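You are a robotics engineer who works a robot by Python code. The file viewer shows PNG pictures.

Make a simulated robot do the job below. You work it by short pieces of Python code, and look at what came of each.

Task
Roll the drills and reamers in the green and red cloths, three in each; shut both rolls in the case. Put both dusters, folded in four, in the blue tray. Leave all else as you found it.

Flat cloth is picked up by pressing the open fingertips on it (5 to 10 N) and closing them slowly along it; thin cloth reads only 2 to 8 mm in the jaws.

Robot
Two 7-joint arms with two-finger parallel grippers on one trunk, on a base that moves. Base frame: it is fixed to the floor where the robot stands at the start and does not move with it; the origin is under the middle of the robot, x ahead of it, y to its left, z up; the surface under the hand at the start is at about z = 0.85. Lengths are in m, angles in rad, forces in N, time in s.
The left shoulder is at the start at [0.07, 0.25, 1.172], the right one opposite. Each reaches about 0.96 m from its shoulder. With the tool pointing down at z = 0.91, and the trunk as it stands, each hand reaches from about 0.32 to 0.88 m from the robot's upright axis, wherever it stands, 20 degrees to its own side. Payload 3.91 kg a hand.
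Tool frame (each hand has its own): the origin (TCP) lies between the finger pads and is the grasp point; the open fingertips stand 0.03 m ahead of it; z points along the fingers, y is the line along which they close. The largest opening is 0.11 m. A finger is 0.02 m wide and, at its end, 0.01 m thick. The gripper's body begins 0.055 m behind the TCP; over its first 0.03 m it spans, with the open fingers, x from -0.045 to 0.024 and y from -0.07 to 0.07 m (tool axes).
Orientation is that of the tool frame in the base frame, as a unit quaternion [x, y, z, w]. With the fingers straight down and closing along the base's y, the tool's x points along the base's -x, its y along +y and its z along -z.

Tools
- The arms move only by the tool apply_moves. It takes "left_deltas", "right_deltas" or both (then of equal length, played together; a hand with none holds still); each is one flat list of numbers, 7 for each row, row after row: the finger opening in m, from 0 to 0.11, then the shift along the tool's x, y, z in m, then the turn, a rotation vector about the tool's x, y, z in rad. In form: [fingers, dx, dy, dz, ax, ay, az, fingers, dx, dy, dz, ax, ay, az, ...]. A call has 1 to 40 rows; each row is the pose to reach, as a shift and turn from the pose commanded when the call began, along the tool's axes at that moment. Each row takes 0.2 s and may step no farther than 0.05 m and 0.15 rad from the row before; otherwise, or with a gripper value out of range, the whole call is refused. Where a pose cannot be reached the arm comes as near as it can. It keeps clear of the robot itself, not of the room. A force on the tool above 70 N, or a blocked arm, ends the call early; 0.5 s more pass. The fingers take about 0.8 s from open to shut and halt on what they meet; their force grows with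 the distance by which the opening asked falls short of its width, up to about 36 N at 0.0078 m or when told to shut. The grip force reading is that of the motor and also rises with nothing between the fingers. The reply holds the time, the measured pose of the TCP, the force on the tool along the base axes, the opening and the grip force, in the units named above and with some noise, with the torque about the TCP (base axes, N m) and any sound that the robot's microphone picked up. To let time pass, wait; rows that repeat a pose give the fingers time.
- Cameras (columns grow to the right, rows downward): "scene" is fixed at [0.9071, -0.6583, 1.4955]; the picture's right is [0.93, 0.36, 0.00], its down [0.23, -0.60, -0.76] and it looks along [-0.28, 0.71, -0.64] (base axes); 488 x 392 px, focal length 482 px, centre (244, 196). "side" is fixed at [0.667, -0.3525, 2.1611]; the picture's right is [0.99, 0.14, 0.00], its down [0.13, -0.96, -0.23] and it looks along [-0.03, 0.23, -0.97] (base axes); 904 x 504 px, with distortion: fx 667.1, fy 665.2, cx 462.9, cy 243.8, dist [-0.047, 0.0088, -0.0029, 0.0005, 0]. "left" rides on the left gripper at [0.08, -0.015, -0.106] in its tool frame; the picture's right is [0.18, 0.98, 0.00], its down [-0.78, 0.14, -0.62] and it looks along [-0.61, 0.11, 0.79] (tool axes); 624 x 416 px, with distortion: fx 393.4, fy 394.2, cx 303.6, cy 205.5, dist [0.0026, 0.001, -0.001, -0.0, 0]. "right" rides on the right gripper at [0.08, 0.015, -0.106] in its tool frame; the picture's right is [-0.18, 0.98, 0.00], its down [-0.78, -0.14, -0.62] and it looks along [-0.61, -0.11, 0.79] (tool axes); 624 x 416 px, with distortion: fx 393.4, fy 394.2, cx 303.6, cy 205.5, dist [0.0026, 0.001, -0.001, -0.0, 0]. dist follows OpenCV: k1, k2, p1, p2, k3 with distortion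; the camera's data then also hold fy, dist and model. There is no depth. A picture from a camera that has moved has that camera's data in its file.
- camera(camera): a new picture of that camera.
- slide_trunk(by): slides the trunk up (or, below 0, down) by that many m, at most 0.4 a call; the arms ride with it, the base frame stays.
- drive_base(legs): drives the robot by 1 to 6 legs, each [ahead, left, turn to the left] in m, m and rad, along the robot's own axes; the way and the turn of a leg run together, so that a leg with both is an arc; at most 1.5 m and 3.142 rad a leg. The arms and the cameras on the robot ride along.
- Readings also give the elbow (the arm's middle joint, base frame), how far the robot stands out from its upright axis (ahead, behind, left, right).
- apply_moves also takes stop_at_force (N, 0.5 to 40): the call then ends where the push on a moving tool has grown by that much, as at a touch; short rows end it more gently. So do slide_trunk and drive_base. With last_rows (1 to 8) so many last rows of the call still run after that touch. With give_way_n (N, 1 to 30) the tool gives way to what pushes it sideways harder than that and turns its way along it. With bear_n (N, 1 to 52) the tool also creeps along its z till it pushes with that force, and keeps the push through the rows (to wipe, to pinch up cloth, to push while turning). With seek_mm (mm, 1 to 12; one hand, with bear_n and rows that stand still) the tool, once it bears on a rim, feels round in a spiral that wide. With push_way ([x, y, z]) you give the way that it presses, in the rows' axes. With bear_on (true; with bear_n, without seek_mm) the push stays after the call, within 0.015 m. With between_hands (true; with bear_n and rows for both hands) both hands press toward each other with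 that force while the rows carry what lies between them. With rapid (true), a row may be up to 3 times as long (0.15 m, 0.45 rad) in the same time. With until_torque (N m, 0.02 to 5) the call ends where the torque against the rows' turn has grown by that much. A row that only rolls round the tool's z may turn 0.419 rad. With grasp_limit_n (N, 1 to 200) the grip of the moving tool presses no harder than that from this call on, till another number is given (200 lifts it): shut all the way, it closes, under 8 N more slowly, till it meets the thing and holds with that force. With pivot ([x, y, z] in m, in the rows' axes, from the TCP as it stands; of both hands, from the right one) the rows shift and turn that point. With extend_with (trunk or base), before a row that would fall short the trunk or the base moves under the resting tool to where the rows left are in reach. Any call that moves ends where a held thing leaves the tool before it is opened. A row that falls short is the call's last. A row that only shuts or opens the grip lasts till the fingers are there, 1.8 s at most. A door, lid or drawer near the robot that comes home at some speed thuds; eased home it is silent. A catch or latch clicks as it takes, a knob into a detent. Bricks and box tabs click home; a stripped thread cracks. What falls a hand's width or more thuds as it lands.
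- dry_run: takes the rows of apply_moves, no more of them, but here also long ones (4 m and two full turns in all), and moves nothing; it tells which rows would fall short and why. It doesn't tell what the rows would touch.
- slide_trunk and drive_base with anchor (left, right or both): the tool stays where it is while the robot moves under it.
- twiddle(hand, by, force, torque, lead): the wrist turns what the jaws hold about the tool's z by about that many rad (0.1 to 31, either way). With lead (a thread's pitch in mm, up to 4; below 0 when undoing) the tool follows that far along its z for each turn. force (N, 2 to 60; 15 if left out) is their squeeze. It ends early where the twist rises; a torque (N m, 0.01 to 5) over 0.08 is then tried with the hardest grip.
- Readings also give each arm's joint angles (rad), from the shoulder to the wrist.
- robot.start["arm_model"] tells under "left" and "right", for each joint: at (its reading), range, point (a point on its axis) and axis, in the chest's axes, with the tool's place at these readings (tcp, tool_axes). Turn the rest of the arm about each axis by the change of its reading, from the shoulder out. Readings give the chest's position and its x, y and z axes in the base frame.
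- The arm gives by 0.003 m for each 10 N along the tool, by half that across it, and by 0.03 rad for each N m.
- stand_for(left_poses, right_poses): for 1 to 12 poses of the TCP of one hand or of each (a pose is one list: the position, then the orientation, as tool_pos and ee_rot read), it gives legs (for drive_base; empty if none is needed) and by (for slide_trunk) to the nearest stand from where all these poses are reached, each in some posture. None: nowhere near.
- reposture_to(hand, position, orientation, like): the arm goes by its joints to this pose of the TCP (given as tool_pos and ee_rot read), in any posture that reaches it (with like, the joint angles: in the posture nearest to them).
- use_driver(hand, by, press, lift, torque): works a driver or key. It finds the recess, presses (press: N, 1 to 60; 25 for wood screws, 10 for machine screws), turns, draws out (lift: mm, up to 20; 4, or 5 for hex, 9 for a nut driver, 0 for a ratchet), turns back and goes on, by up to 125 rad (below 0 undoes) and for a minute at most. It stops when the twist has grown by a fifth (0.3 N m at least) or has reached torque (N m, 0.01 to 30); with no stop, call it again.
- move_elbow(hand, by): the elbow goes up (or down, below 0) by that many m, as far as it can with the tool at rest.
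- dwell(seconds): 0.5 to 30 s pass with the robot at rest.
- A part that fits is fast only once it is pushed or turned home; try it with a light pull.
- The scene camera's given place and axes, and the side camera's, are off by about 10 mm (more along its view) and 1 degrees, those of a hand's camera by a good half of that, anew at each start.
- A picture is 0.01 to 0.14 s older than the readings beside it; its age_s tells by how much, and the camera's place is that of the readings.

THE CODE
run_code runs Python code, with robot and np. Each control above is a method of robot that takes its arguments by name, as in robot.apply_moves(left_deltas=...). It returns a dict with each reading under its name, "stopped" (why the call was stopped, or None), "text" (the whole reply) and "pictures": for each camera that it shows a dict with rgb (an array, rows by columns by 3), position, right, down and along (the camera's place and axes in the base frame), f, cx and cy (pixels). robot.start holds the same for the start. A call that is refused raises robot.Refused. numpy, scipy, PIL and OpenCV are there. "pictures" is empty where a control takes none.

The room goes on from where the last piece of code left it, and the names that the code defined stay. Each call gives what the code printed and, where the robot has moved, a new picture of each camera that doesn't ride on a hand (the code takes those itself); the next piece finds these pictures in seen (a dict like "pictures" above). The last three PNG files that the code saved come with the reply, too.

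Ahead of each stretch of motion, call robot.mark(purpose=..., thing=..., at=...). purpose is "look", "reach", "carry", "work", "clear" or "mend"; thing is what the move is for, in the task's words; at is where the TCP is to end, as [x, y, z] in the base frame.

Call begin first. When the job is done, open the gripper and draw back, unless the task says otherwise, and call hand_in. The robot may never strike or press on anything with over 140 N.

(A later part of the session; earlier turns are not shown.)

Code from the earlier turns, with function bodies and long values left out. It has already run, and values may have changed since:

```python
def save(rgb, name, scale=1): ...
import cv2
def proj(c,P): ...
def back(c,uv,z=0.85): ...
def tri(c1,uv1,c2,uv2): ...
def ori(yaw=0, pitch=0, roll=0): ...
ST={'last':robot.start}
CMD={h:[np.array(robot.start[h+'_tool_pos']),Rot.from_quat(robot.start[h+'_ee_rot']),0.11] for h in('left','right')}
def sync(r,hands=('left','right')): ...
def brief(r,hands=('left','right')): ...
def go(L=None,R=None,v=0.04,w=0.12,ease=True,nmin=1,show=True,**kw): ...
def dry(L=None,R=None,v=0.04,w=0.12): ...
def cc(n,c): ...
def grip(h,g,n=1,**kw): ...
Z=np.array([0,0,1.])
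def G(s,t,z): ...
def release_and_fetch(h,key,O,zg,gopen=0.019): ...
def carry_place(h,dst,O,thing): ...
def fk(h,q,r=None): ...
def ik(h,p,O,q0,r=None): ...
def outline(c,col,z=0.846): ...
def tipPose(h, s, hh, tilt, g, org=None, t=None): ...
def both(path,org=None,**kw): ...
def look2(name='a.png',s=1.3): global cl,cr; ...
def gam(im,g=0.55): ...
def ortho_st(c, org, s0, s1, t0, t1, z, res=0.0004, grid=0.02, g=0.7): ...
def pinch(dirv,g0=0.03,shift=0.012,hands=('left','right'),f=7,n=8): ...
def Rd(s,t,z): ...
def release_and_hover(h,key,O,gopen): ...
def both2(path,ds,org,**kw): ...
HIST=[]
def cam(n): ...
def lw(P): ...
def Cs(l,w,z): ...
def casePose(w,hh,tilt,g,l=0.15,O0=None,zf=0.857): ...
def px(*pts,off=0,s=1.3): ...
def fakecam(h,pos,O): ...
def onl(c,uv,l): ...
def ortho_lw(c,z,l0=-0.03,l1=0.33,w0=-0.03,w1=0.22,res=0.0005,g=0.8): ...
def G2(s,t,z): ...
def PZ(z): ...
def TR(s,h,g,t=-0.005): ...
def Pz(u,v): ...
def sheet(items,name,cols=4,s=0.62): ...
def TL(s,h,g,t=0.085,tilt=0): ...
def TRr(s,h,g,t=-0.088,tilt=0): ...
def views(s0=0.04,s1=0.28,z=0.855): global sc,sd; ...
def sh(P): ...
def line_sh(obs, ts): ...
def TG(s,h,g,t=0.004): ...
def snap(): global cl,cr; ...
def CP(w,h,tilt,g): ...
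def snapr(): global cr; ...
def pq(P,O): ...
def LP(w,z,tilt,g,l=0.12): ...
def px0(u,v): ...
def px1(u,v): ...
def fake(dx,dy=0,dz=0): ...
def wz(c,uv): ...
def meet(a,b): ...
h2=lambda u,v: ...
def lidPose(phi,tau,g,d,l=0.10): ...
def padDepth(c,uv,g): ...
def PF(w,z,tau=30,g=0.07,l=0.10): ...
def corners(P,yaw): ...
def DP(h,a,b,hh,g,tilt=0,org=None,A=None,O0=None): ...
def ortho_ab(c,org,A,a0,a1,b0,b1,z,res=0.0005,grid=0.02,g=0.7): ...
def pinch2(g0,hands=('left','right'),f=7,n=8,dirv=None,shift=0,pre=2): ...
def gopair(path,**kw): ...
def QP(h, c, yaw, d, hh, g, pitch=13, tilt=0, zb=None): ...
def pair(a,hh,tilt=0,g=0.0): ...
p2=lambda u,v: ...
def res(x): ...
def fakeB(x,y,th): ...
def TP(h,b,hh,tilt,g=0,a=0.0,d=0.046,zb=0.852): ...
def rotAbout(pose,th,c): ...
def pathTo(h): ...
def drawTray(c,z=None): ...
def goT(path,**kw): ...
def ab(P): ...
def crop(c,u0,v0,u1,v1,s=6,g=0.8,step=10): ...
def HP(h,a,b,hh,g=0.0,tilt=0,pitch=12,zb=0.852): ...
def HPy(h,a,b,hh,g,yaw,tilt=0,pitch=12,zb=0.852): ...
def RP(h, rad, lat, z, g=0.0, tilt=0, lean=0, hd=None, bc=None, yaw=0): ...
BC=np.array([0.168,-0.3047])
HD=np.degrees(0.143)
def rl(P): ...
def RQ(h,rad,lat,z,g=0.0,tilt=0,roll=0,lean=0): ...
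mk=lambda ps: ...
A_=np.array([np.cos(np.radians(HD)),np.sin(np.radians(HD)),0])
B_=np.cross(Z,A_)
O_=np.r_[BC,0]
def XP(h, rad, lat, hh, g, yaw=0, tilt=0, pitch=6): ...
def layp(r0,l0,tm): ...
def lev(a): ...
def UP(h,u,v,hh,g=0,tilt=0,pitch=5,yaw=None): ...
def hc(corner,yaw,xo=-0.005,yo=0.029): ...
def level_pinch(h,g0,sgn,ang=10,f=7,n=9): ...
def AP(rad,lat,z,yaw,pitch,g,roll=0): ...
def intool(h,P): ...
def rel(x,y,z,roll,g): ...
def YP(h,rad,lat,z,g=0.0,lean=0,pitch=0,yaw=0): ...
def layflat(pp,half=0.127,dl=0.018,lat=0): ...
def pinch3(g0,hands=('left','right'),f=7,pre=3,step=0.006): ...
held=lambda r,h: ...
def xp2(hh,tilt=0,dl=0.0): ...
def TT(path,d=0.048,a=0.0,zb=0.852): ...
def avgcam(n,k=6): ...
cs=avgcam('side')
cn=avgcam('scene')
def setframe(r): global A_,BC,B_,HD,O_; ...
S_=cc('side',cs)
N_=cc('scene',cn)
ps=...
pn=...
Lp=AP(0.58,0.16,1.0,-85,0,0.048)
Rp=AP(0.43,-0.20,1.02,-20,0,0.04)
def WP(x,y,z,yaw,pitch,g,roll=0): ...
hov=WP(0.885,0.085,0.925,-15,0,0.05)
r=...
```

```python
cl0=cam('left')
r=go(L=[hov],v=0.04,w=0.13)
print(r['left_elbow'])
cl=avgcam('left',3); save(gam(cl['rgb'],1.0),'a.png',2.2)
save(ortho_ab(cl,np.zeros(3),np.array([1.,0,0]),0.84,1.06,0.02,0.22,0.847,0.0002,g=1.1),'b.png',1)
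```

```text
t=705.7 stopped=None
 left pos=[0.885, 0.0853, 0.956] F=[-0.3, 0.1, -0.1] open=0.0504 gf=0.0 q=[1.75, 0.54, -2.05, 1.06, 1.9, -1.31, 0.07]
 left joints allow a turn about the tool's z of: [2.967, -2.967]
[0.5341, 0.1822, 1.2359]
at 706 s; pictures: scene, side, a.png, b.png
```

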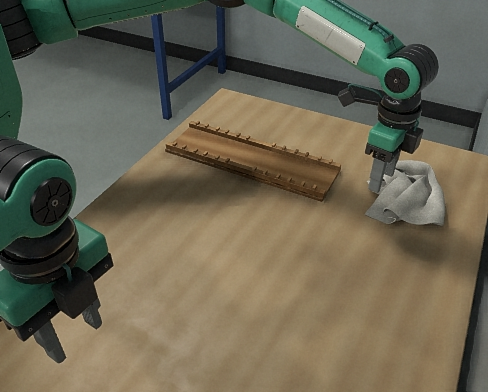

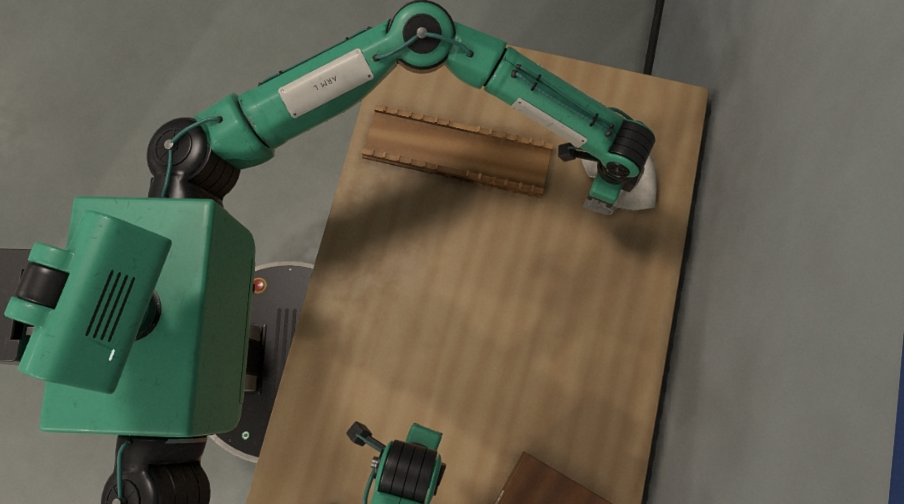

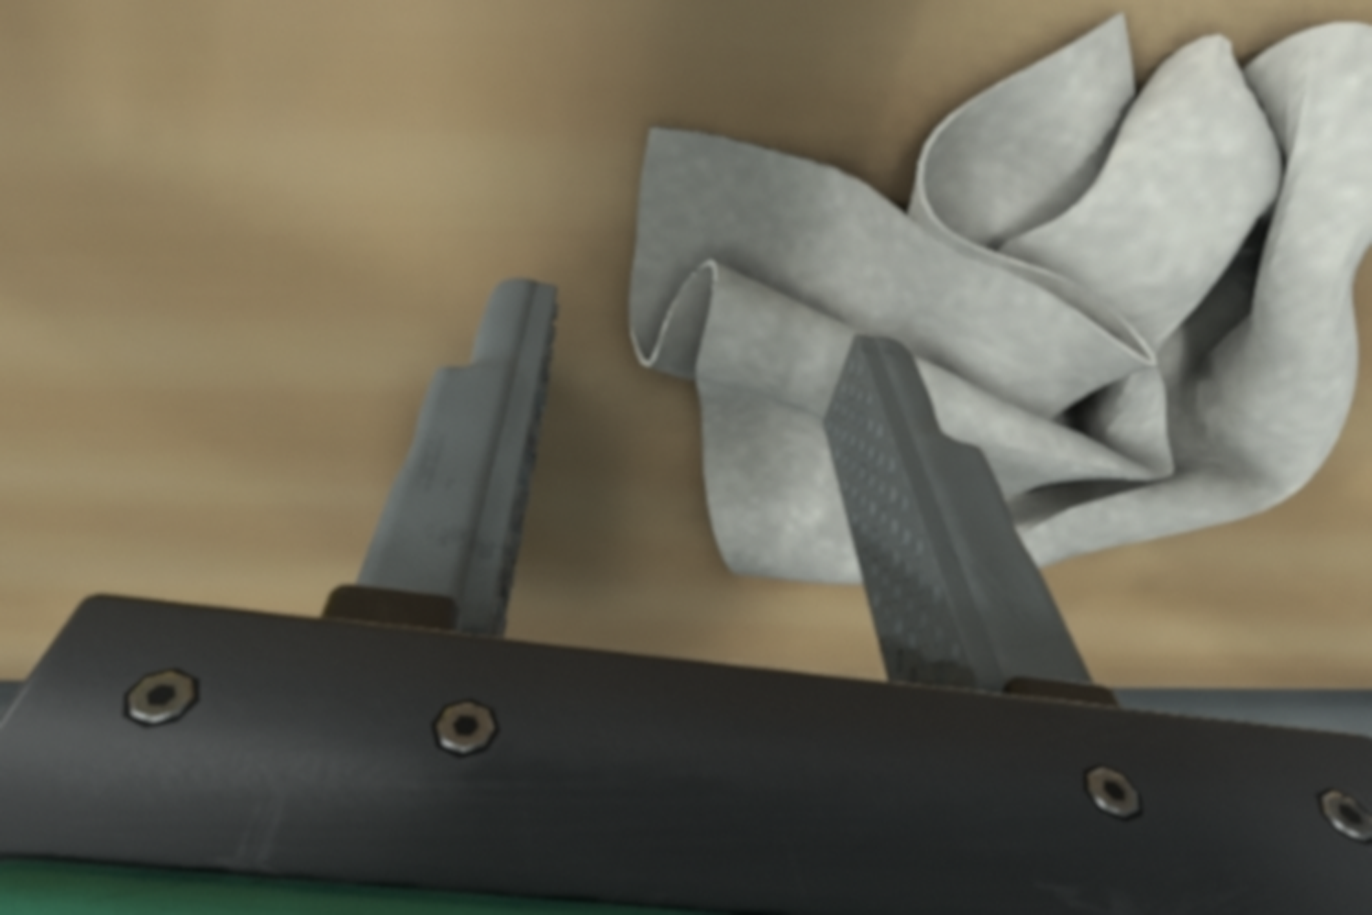

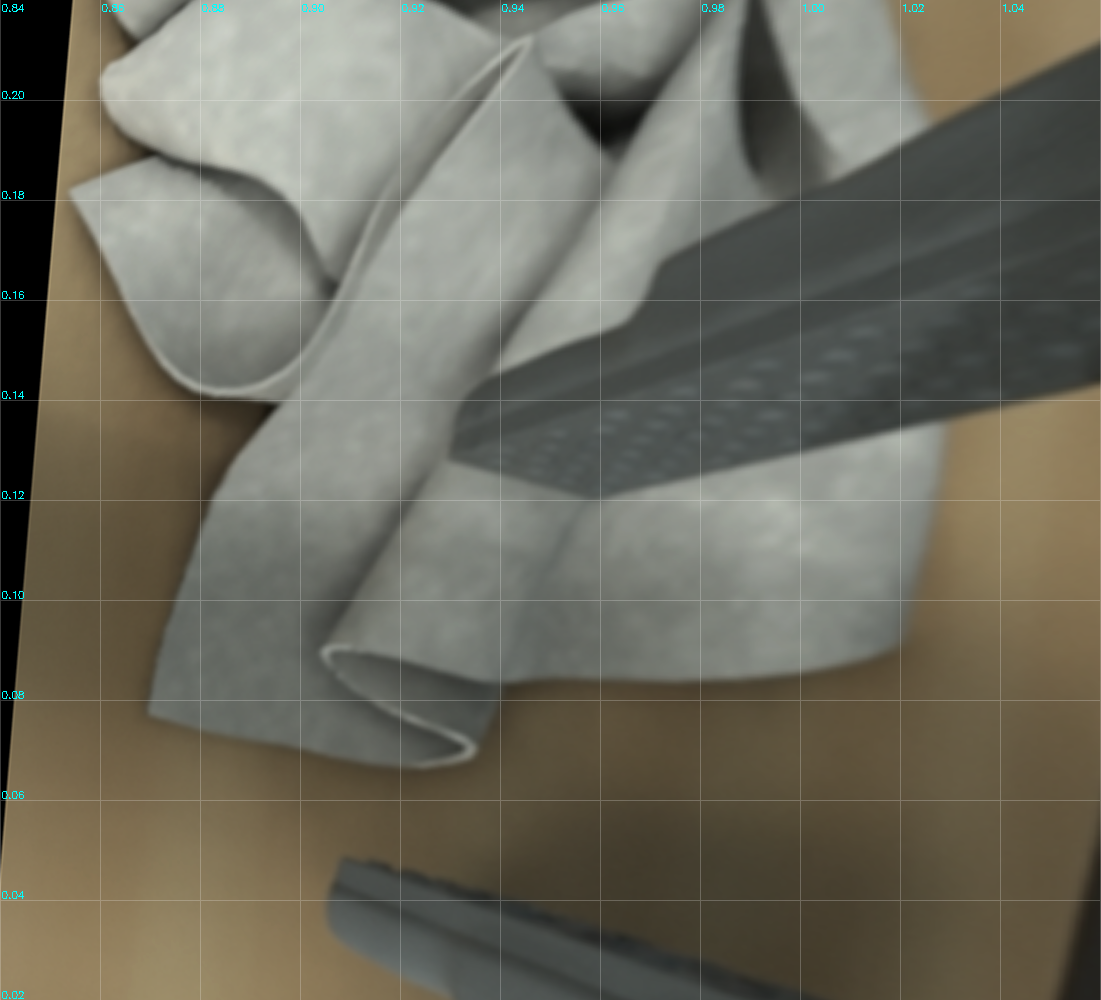

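```python
cl1=cl
P=WP(0.890,0.103,0.872,-20,0,0.045)
r=go(L=[P],v=0.02)
cl=avgcam('left',3); save(gam(cl['rgb'],1.0),'a.png',2.2)
def tipsquad(pose,g,z=None):
    p,O,_=pose; out=[]
    for s in (-1,1):
        q=np.array([p+O.apply([x,s*(g/2+y),0.03]) for x,y in ((-0.01,0),(0.01,0),(0.01,0.01),(-0.01,0.01))])
        if z is not None: q[:,2]=z
        out.append(q)
    return out
im=np.ascontiguousarray(ortho_ab(cl,np.zeros(3),np.array([1.,0,0]),0.84,0.98,0.04,0.18,0.847,0.00015,g=1.1))
for q in tipsquad(P,0.045):
    cv2.polylines(im,[np.c_[(q[:,0]-0.84)/0.00015,(0.18-q[:,1])/0.00015].astype(np.int32)],True,(255,0,0),1)
save(im,'b.png',1)
```

```text
t=707.1 stopped=None
 left pos=[0.8905, 0.1036, 0.9032] F=[-0.3, 0.2, -0.2] open=0.0442 gf=0.0 q=[1.65, 0.53, -2.03, 0.98, 1.87, -1.27, -0.08]
 left joints allow a turn about the tool's z of: [2.793, -3.142]
at 707 s; pictures: scene, side, a.png, b.png
```

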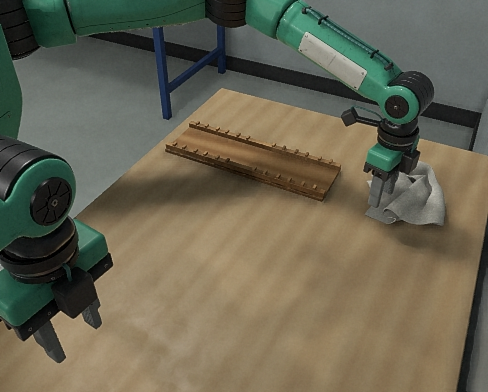

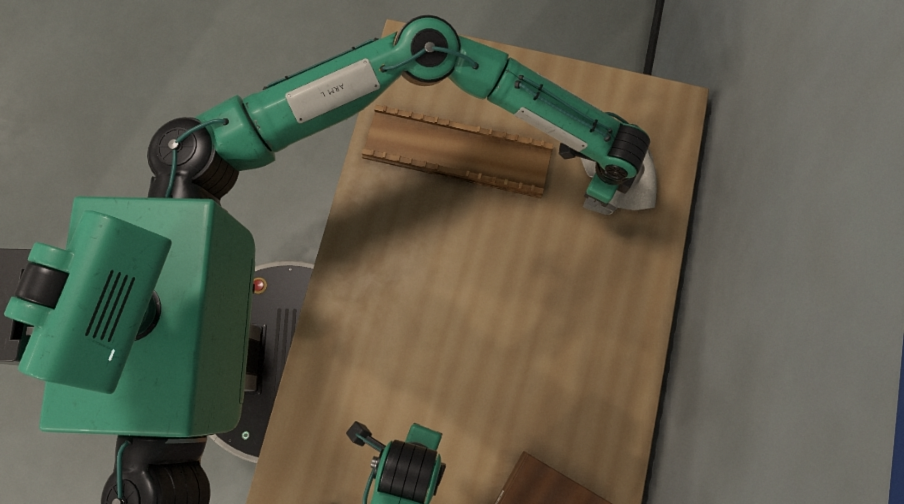

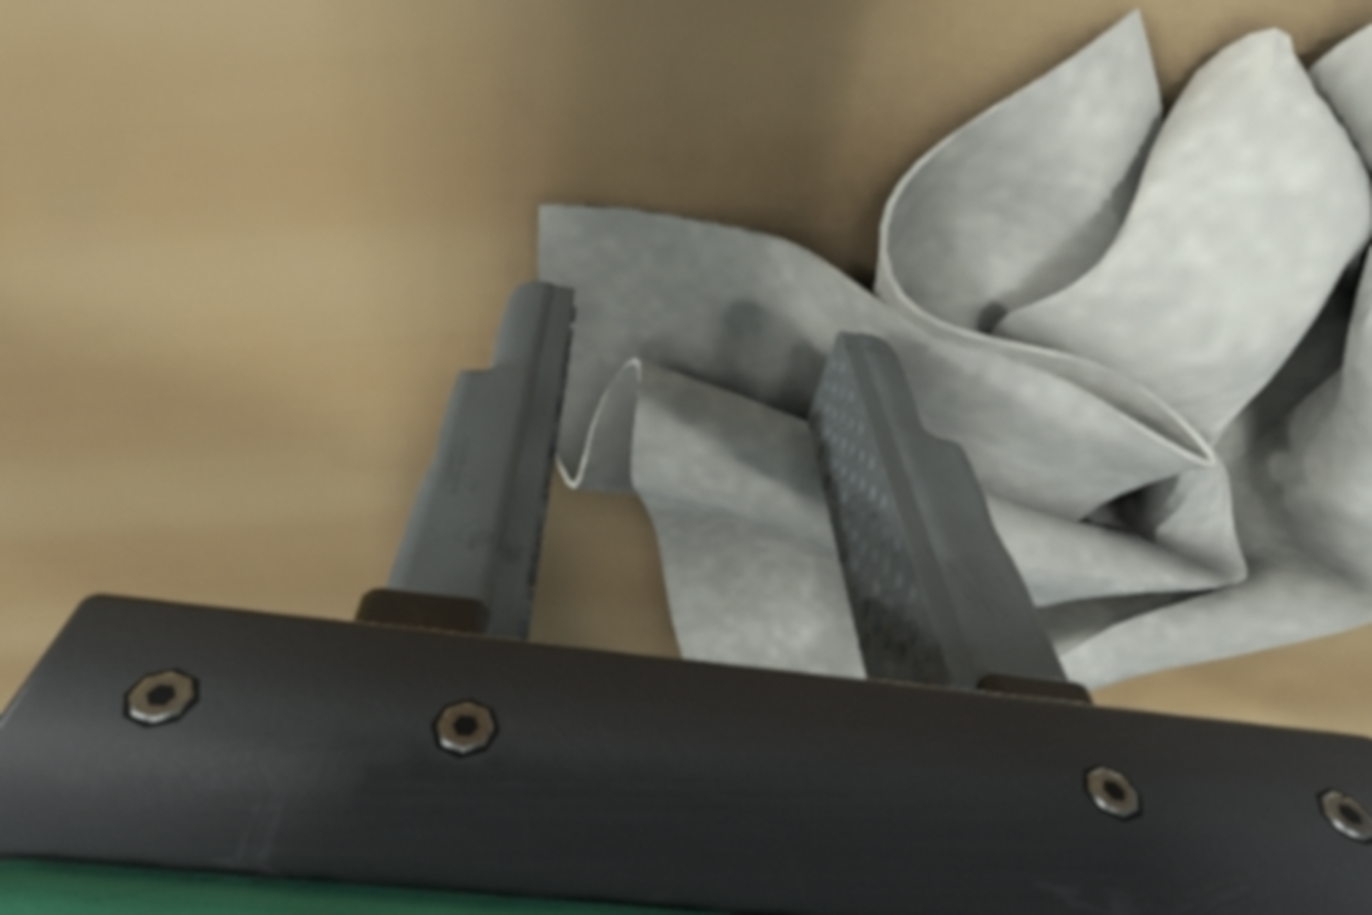

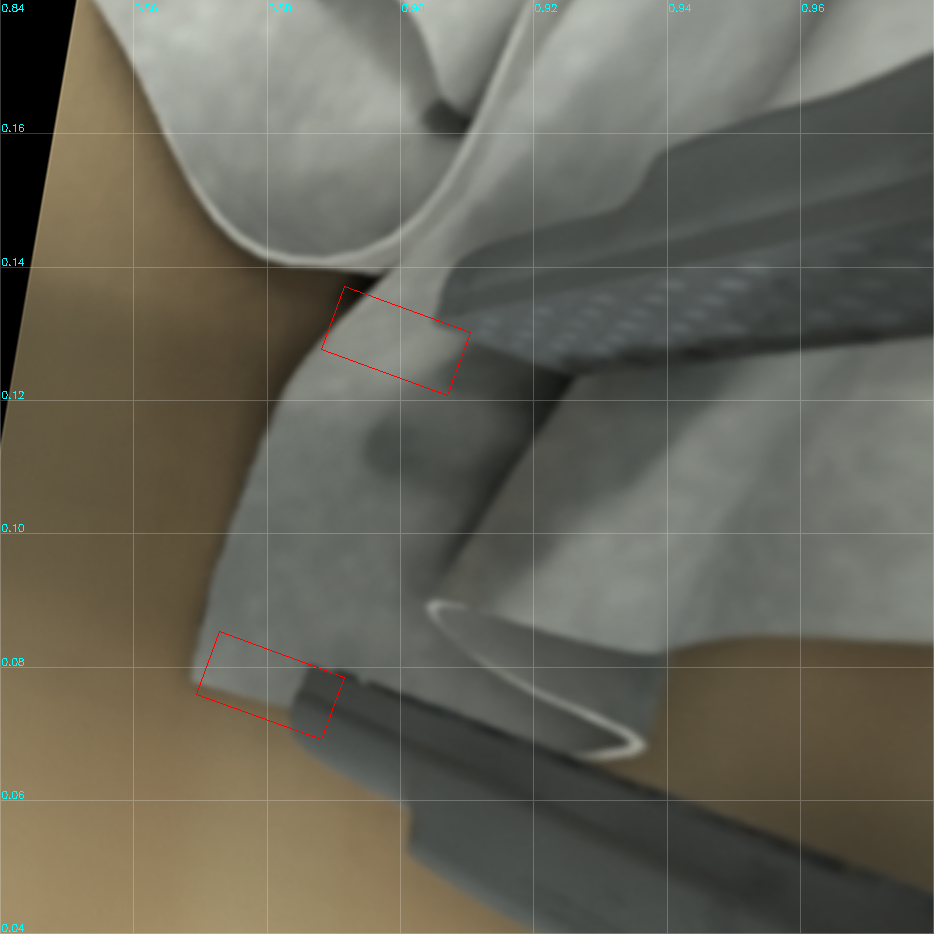

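```python
P=WP(0.8912,0.1035,0.853,-20,0,0.045)
r=go(L=[P],v=0.012)
r=pinch3(0.045,hands=('left',))
print(held(r,'left'))
cl=avgcam('left',2); save(gam(cl['rgb'],1.0),'a.png',2.0)
```

```text
t=708.0 stopped=None
 left pos=[0.8915, 0.1044, 0.8842] F=[-0.3, 0.2, -0.2] open=0.0442 gf=0.1 q=[1.63, 0.51, -2.06, 0.96, 1.89, -1.23, -0.09]
 left joints allow a turn about the tool's z of: [2.793, -3.142]
t=711.6 stopped=None
 left pos=[0.8917, 0.104, 0.876] F=[0.8, 0.6, 6.9] open=0.0024 gf=36.1 q=[1.61, 0.51, -2.05, 0.95, 1.87, -1.22, -0.09]
 left joints allow a turn about the tool's z of: [2.793, -3.142]
True
at 712 s; pictures: scene, side, a.png
```

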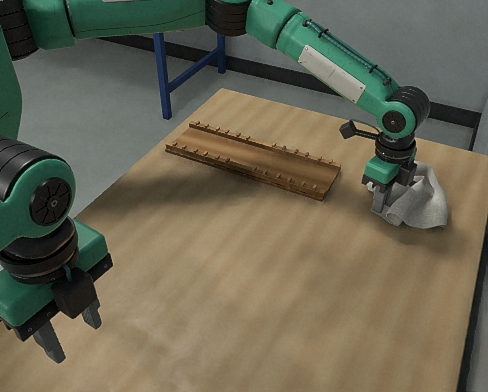

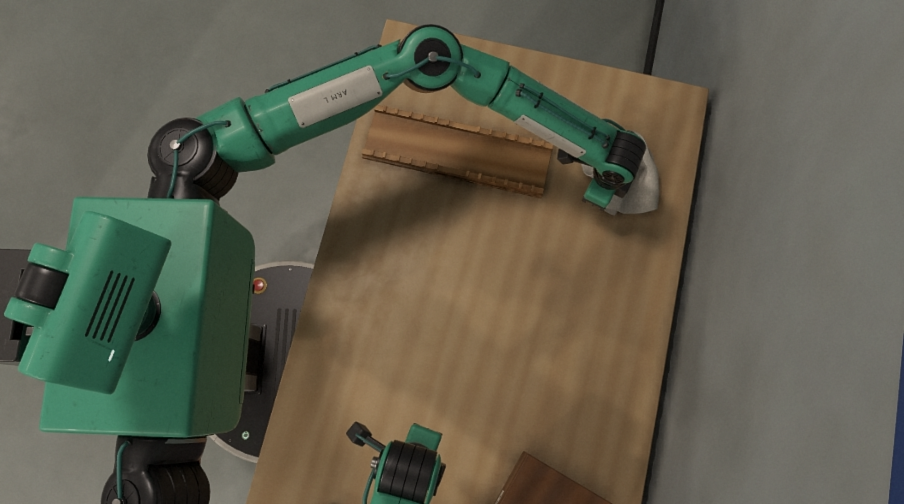

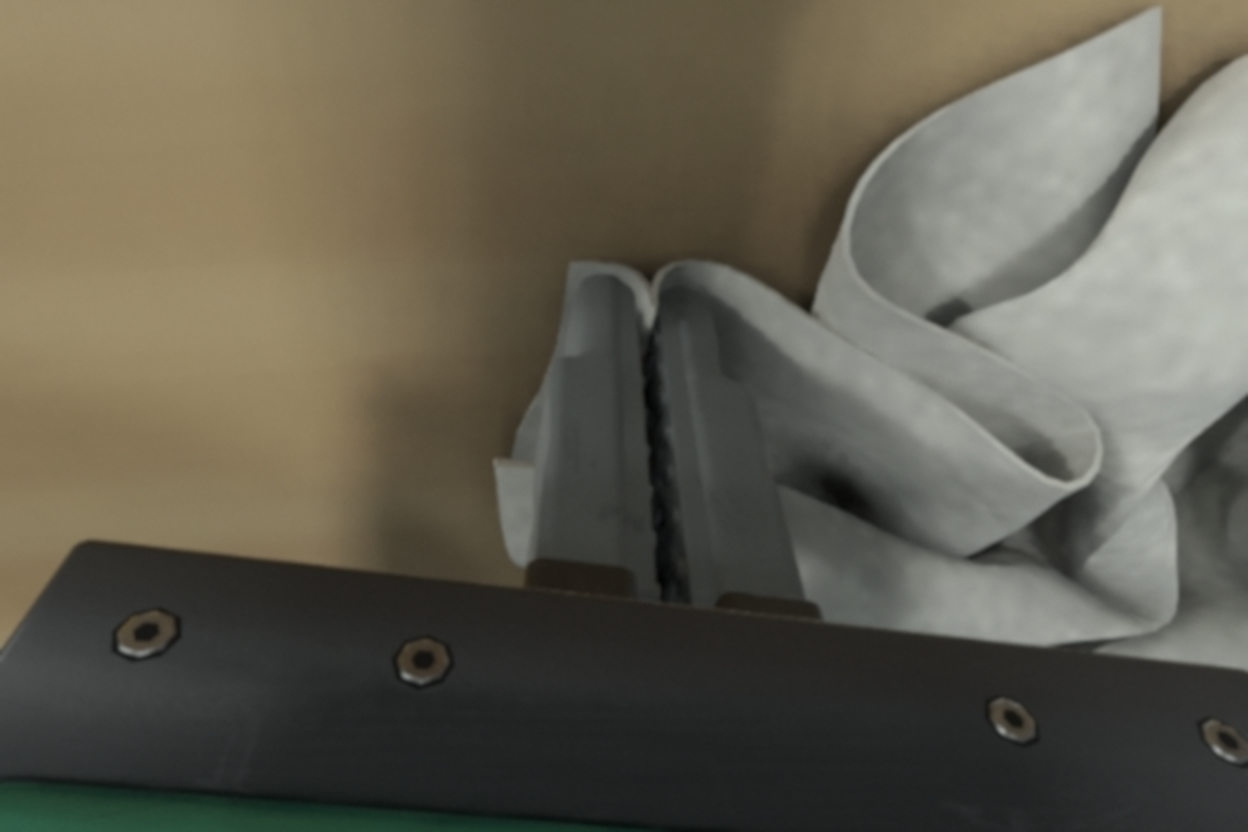

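```python
KL=[WP(0.888,0.098,0.92,-22,0,0),WP(0.86,0.06,1.08,-40,0,0),WP(0.79,-0.04,1.27,-65,0,0),AP(0.58,0.12,1.36,-90,0,0)]
KR=[AP(0.435,-0.195,1.03,-28,-5,0.04),AP(0.45,-0.17,1.06,-55,-28,0.045),AP(0.47,-0.13,1.09,-90,-60,0.05),AP(0.48,-0.07,1.11,-115,-84,0.055)]
rr=dry(L=KL,R=KR,v=0.03,w=0.12)
print({k:v for k,v in rr.items() if k not in('text','pictures')})
```

```text
24 rows: every row is in reach
{'stopped': None, 'every row is in reach': ''}
at 712 s; pictures: scene, side
```

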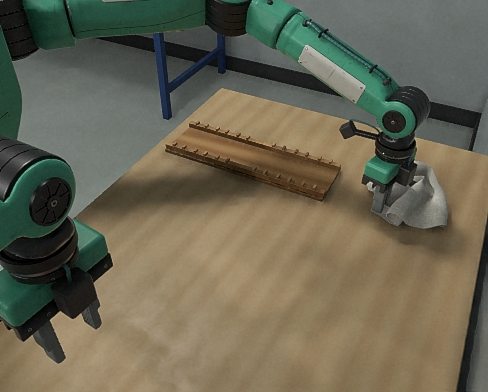

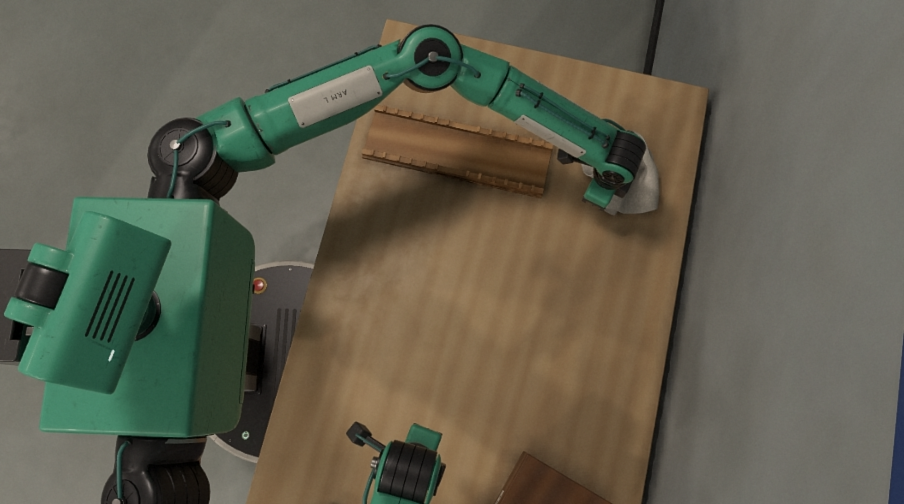

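```python
robot.mark(purpose='carry',thing='white duster',at=KL[-1][0].tolist())
r=go(L=KL,R=KR,v=[0.015,0.028,0.03,0.022],w=0.12)
print(r['left_elbow'],r['right_elbow'])
look2('s1.png')
cs=avgcam('side',2); cn=avgcam('scene',2); save(crop(cn,150,0,400,260,4,1.0),'a.png',1)
```

```text
t=718.6 stopped=None
 left pos=[0.7346, -0.1179, 1.3881] F=[-0.2, -0.1, -0.2] open=0.0024 gf=35.9 q=[2.34, 0.36, -1.75, 1.2, 2.22, -1.92, -0.69]
 right pos=[0.6472, -0.3488, 1.1131] F=[-0.3, -1.8, 1.1] open=0.0557 gf=0.1 q=[1.78, 1.15, -1.97, 2.4, -0.84, -0.14, -0.82]
 left joints allow a turn about the tool's z of: [2.269, -4.014] | right joints allow a turn about the tool's z of: [6.109, -2.793]
[0.4698, 0.1089, 1.4441] [0.488, -0.8768, 1.2129]
at 721 s; pictures: scene, side, s1.png, a.png
```

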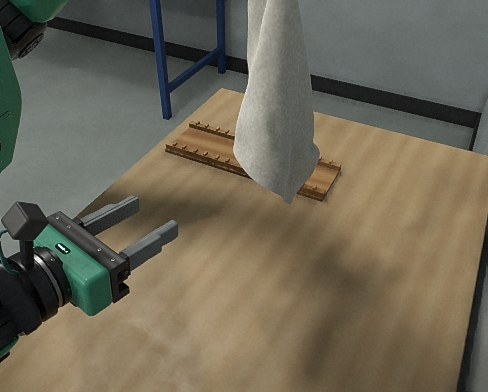

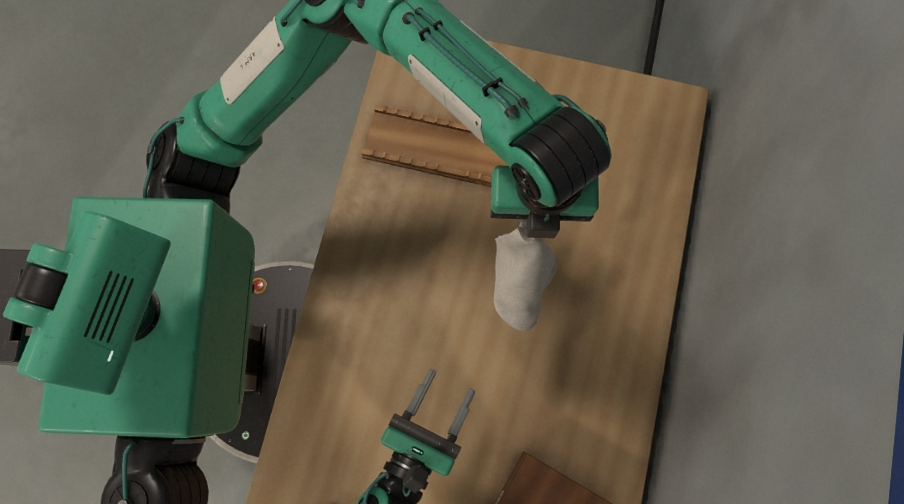

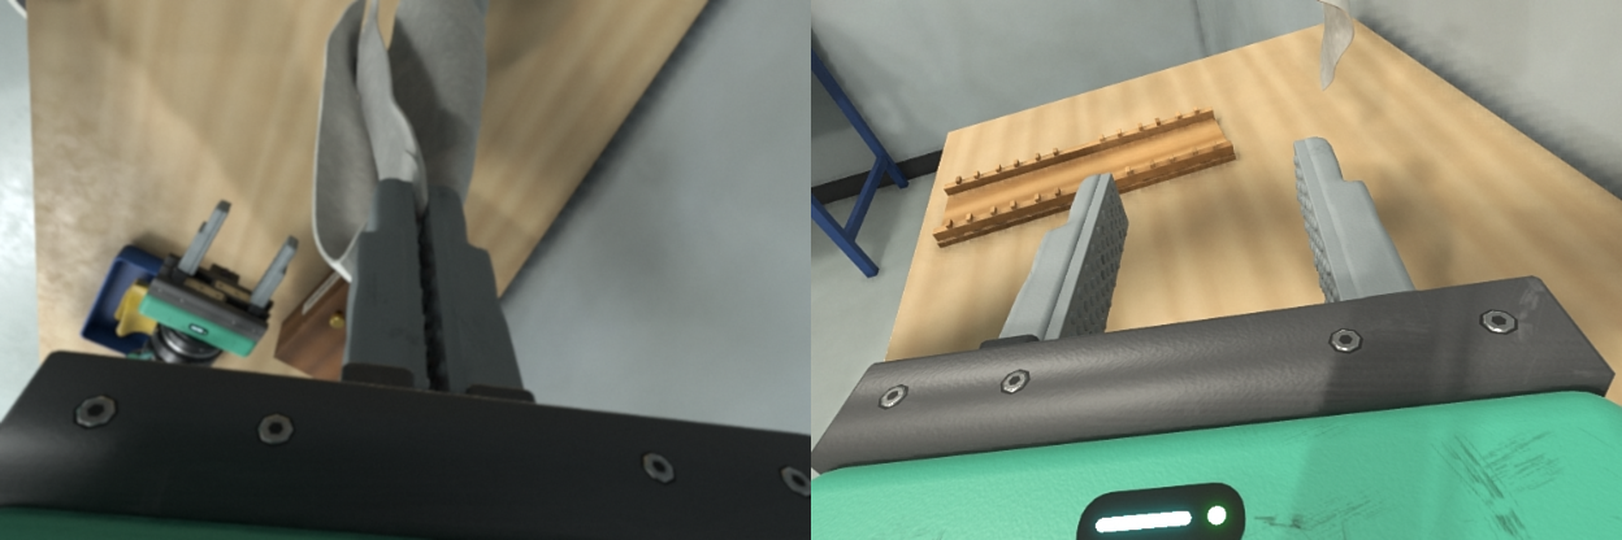

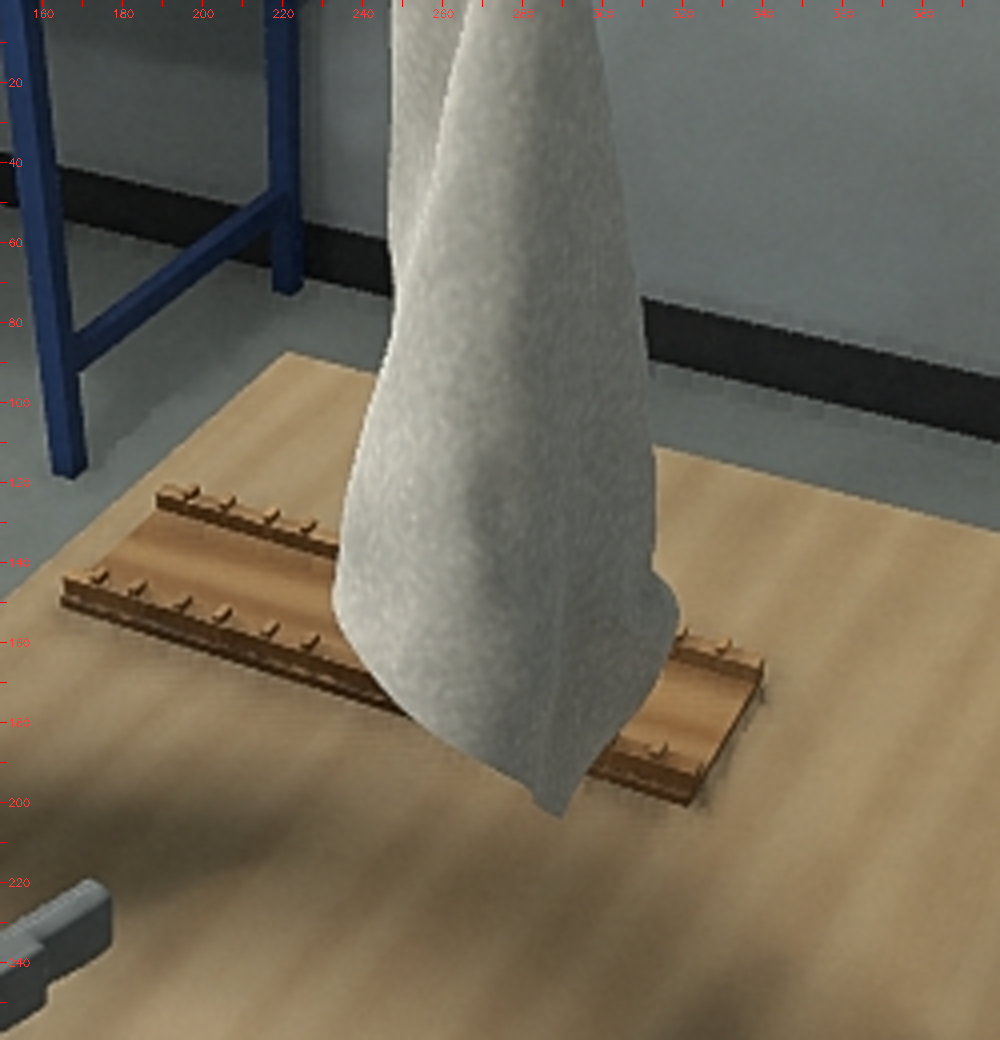

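```python
cl=avgcam('left',3); cr=avgcam('right',3); cs=avgcam('side',4); cn=avgcam('scene',3)
save(np.hstack([crop(cl,220,0,400,230,4.5,0.9),crop(cs,480,205,570,335,4.5*230/130,0.9)[:1035]]),'a.png',1)
save(crop(cr,360,0,450,90,8,1.0),'b.png',1)
```

```text
at 721 s; pictures: a.png, b.png
```

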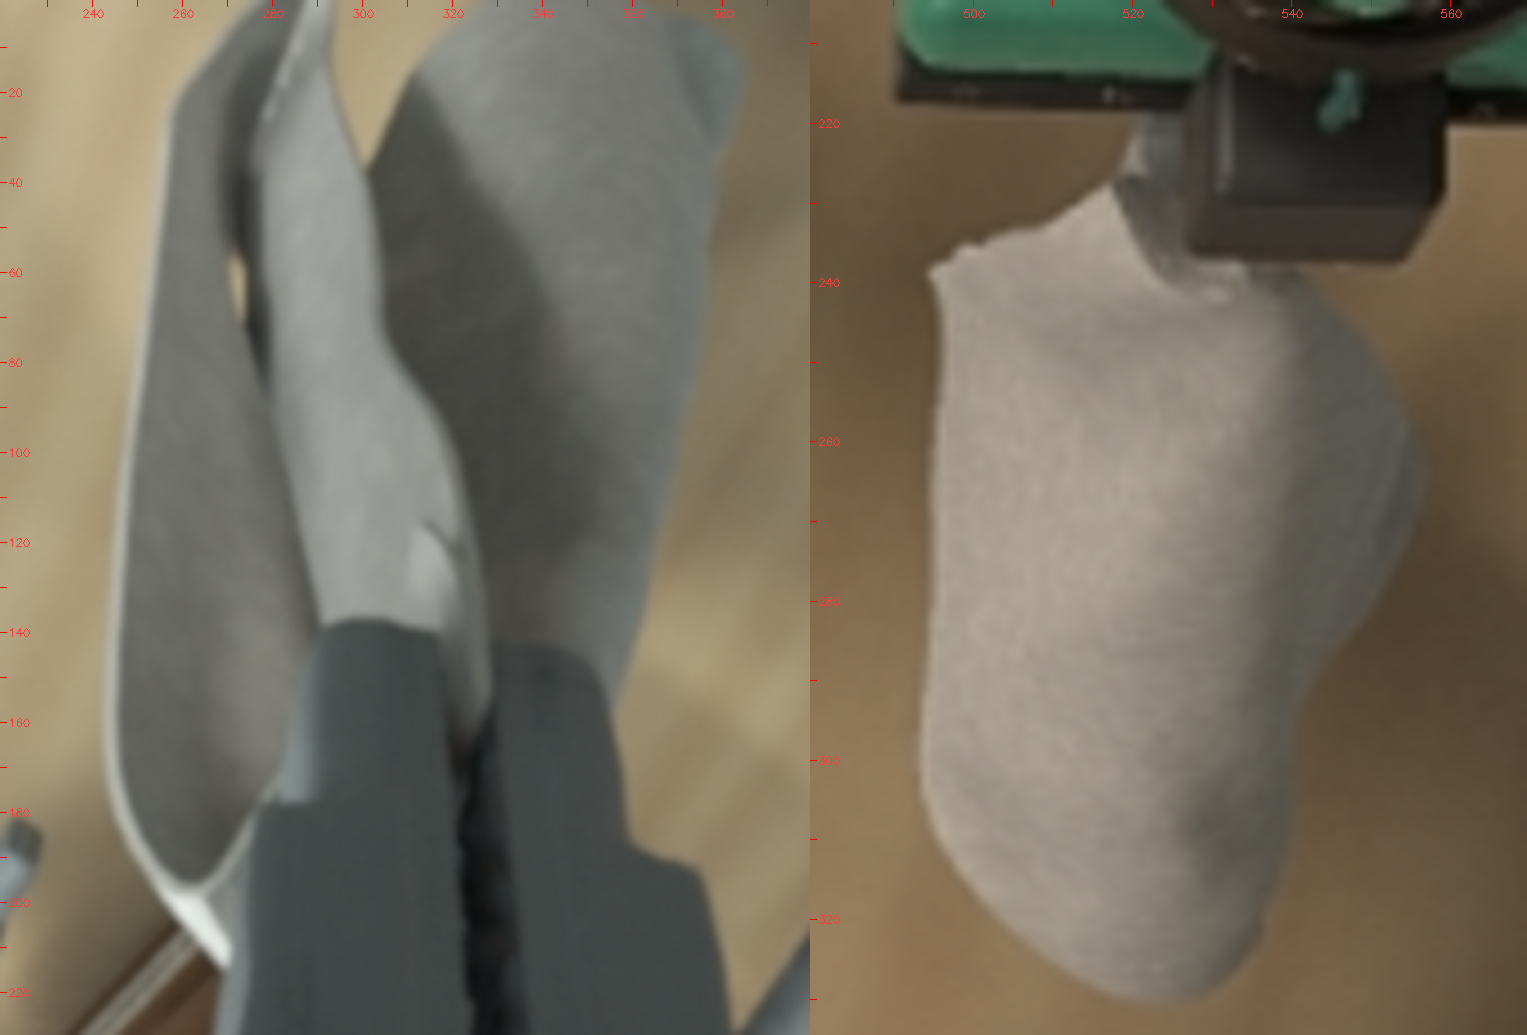

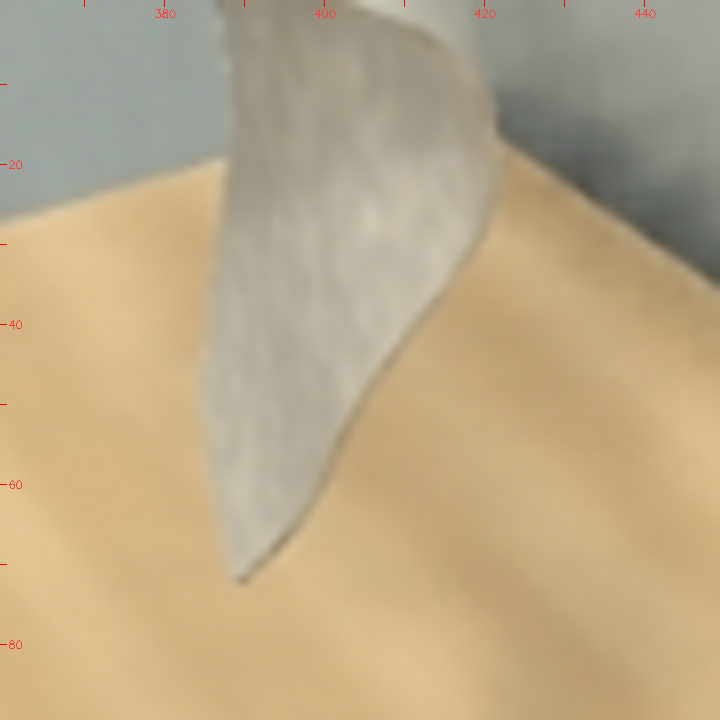

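```python
S_=cc('side',cs); N_=cc('scene',cn)
tipL=CMD['left'][0]+CMD['left'][1].apply([0,0,0.03]); print('tip',rl(tipL),proj(S_,tipL),proj(N_,tipL),proj(cl,tipL))
def showrays(c0,uvs,views,zs,name,cols=((255,0,0),(0,255,0),(0,120,255),(255,0,255),(255,160,0))):
    ims=[]
    for c,(u0,v0,u1,v1,s) in views:
        im=crop(c,u0,v0,u1,v1,s,0.9)
        for uv,col in zip(uvs,cols):
            for z in zs:
                P=back(c0,np.array([uv],float),z); q=proj(c,P)[0]
                x,y=int((q[0]-u0+.5)*s),int((q[1]-v0+.5)*s)
                if abs(x)<5000 and abs(y)<5000:
                    cv2.circle(im,(x,y),2,col,-1); cv2.putText(im,'%.2f'%z,(x+3,y+3),0,0.3,col,1)
        ims.append(im)
    H=max(i.shape[0] for i in ims)
    save(np.hstack([np.pad(i,((0,H-i.shape[0]),(0,0),(0,0))) for i in ims]),name,1)
showrays(cl,[(258,25),(249,95),(244,165),(262,200),(385,15)],[(S_,(470,205,580,345,7)),(N_,(210,0,340,220,4.5))],np.arange(1.0,1.36,0.03),'a.png')
print(rl(tri(cr,np.array([[389.5,72]]),N_,np.array([[289.5,203.5]]))))
```

```text
tip [[0.58 0.12 1.36]] [[526.96429397 218.79475938]] [[292.76829943 -71.25076686]] [[315.1843568  167.49921992]]
[[0.6124 0.055  1.0401 0.0148]]
at 721 s; pictures: a.png
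```

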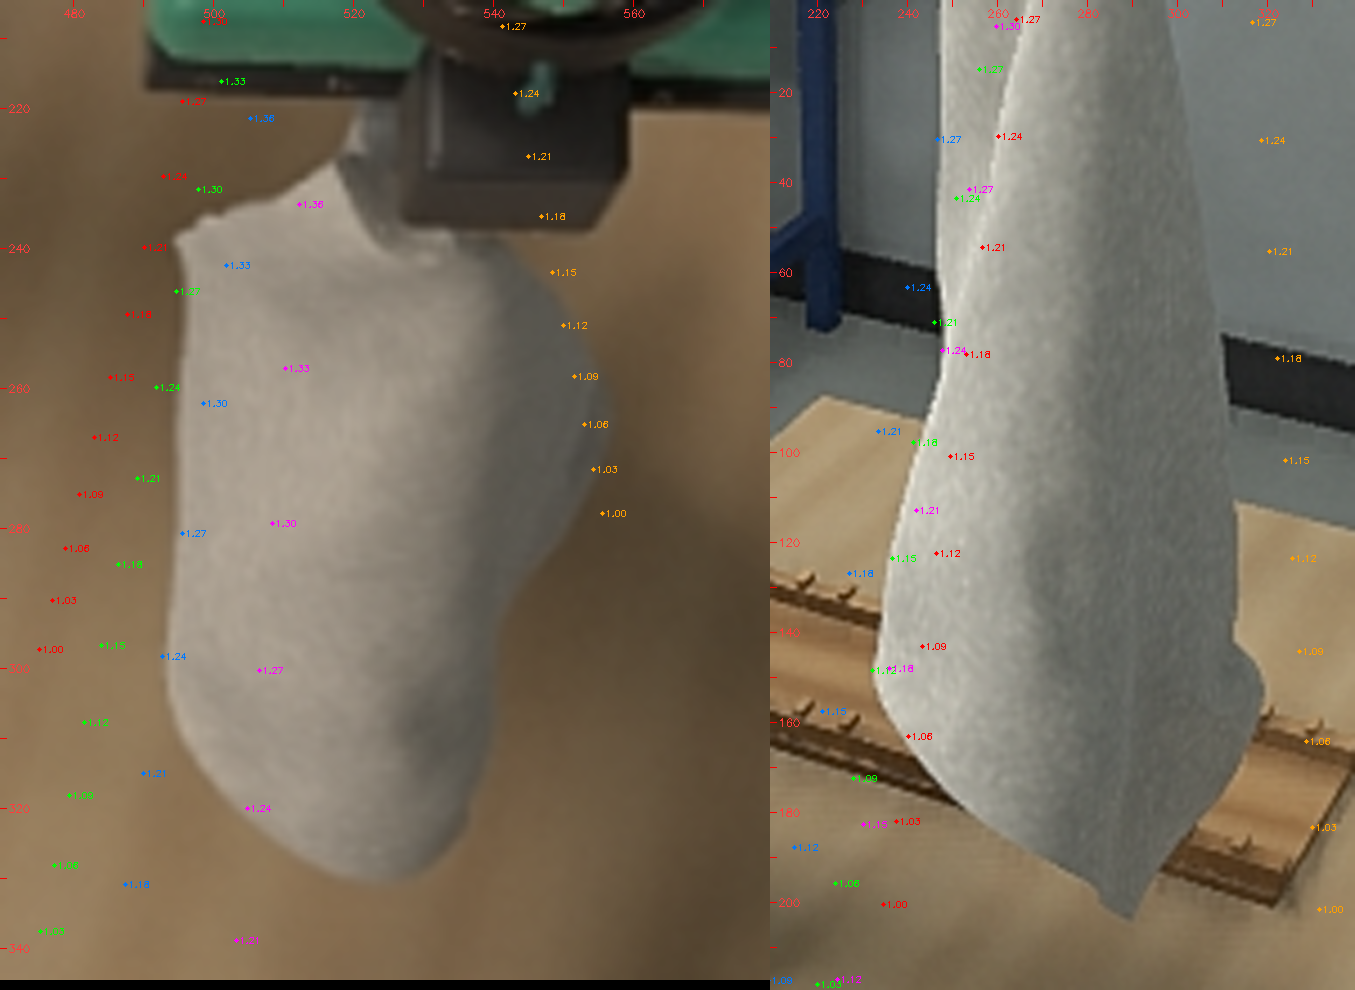

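```python
KL=[AP(0.58,0.115,1.36,-15,0,0),AP(0.58,0.11,1.36,60,0,0)]
dry(L=KL,w=0.1)
robot.mark(purpose='work',thing='white duster',at=KL[-1][0].tolist())
r=go(L=KL,w=0.11)
print(r['left_elbow'])
cl=avgcam('left',2); cr=avgcam('right',2); cs=avgcam('side',3); cn=avgcam('scene',3)
save(np.hstack([cl['rgb'],cr['rgb']]).astype(np.uint8),'s1.png',1.3)
save(np.hstack([crop(cn,210,0,370,230,4.5,1.0),crop(cs,470,190,590,340,4.5*230/150,0.9)[:1035]]),'a.png',1)
```

```text
31 rows: every row is in reach
t=727.3 stopped=None
 left pos=[0.7354, -0.1279, 1.3893] F=[0.0, 0.4, -0.8] open=0.0024 gf=35.8 q=[2.52, 0.28, -2.1, 1.19, 2.46, -1.77, 1.8]
 left joints allow a turn about the tool's z of: [4.887, -1.396]
[0.4322, 0.0738, 1.4931]
at 729 s; pictures: scene, side, s1.png, a.png
```

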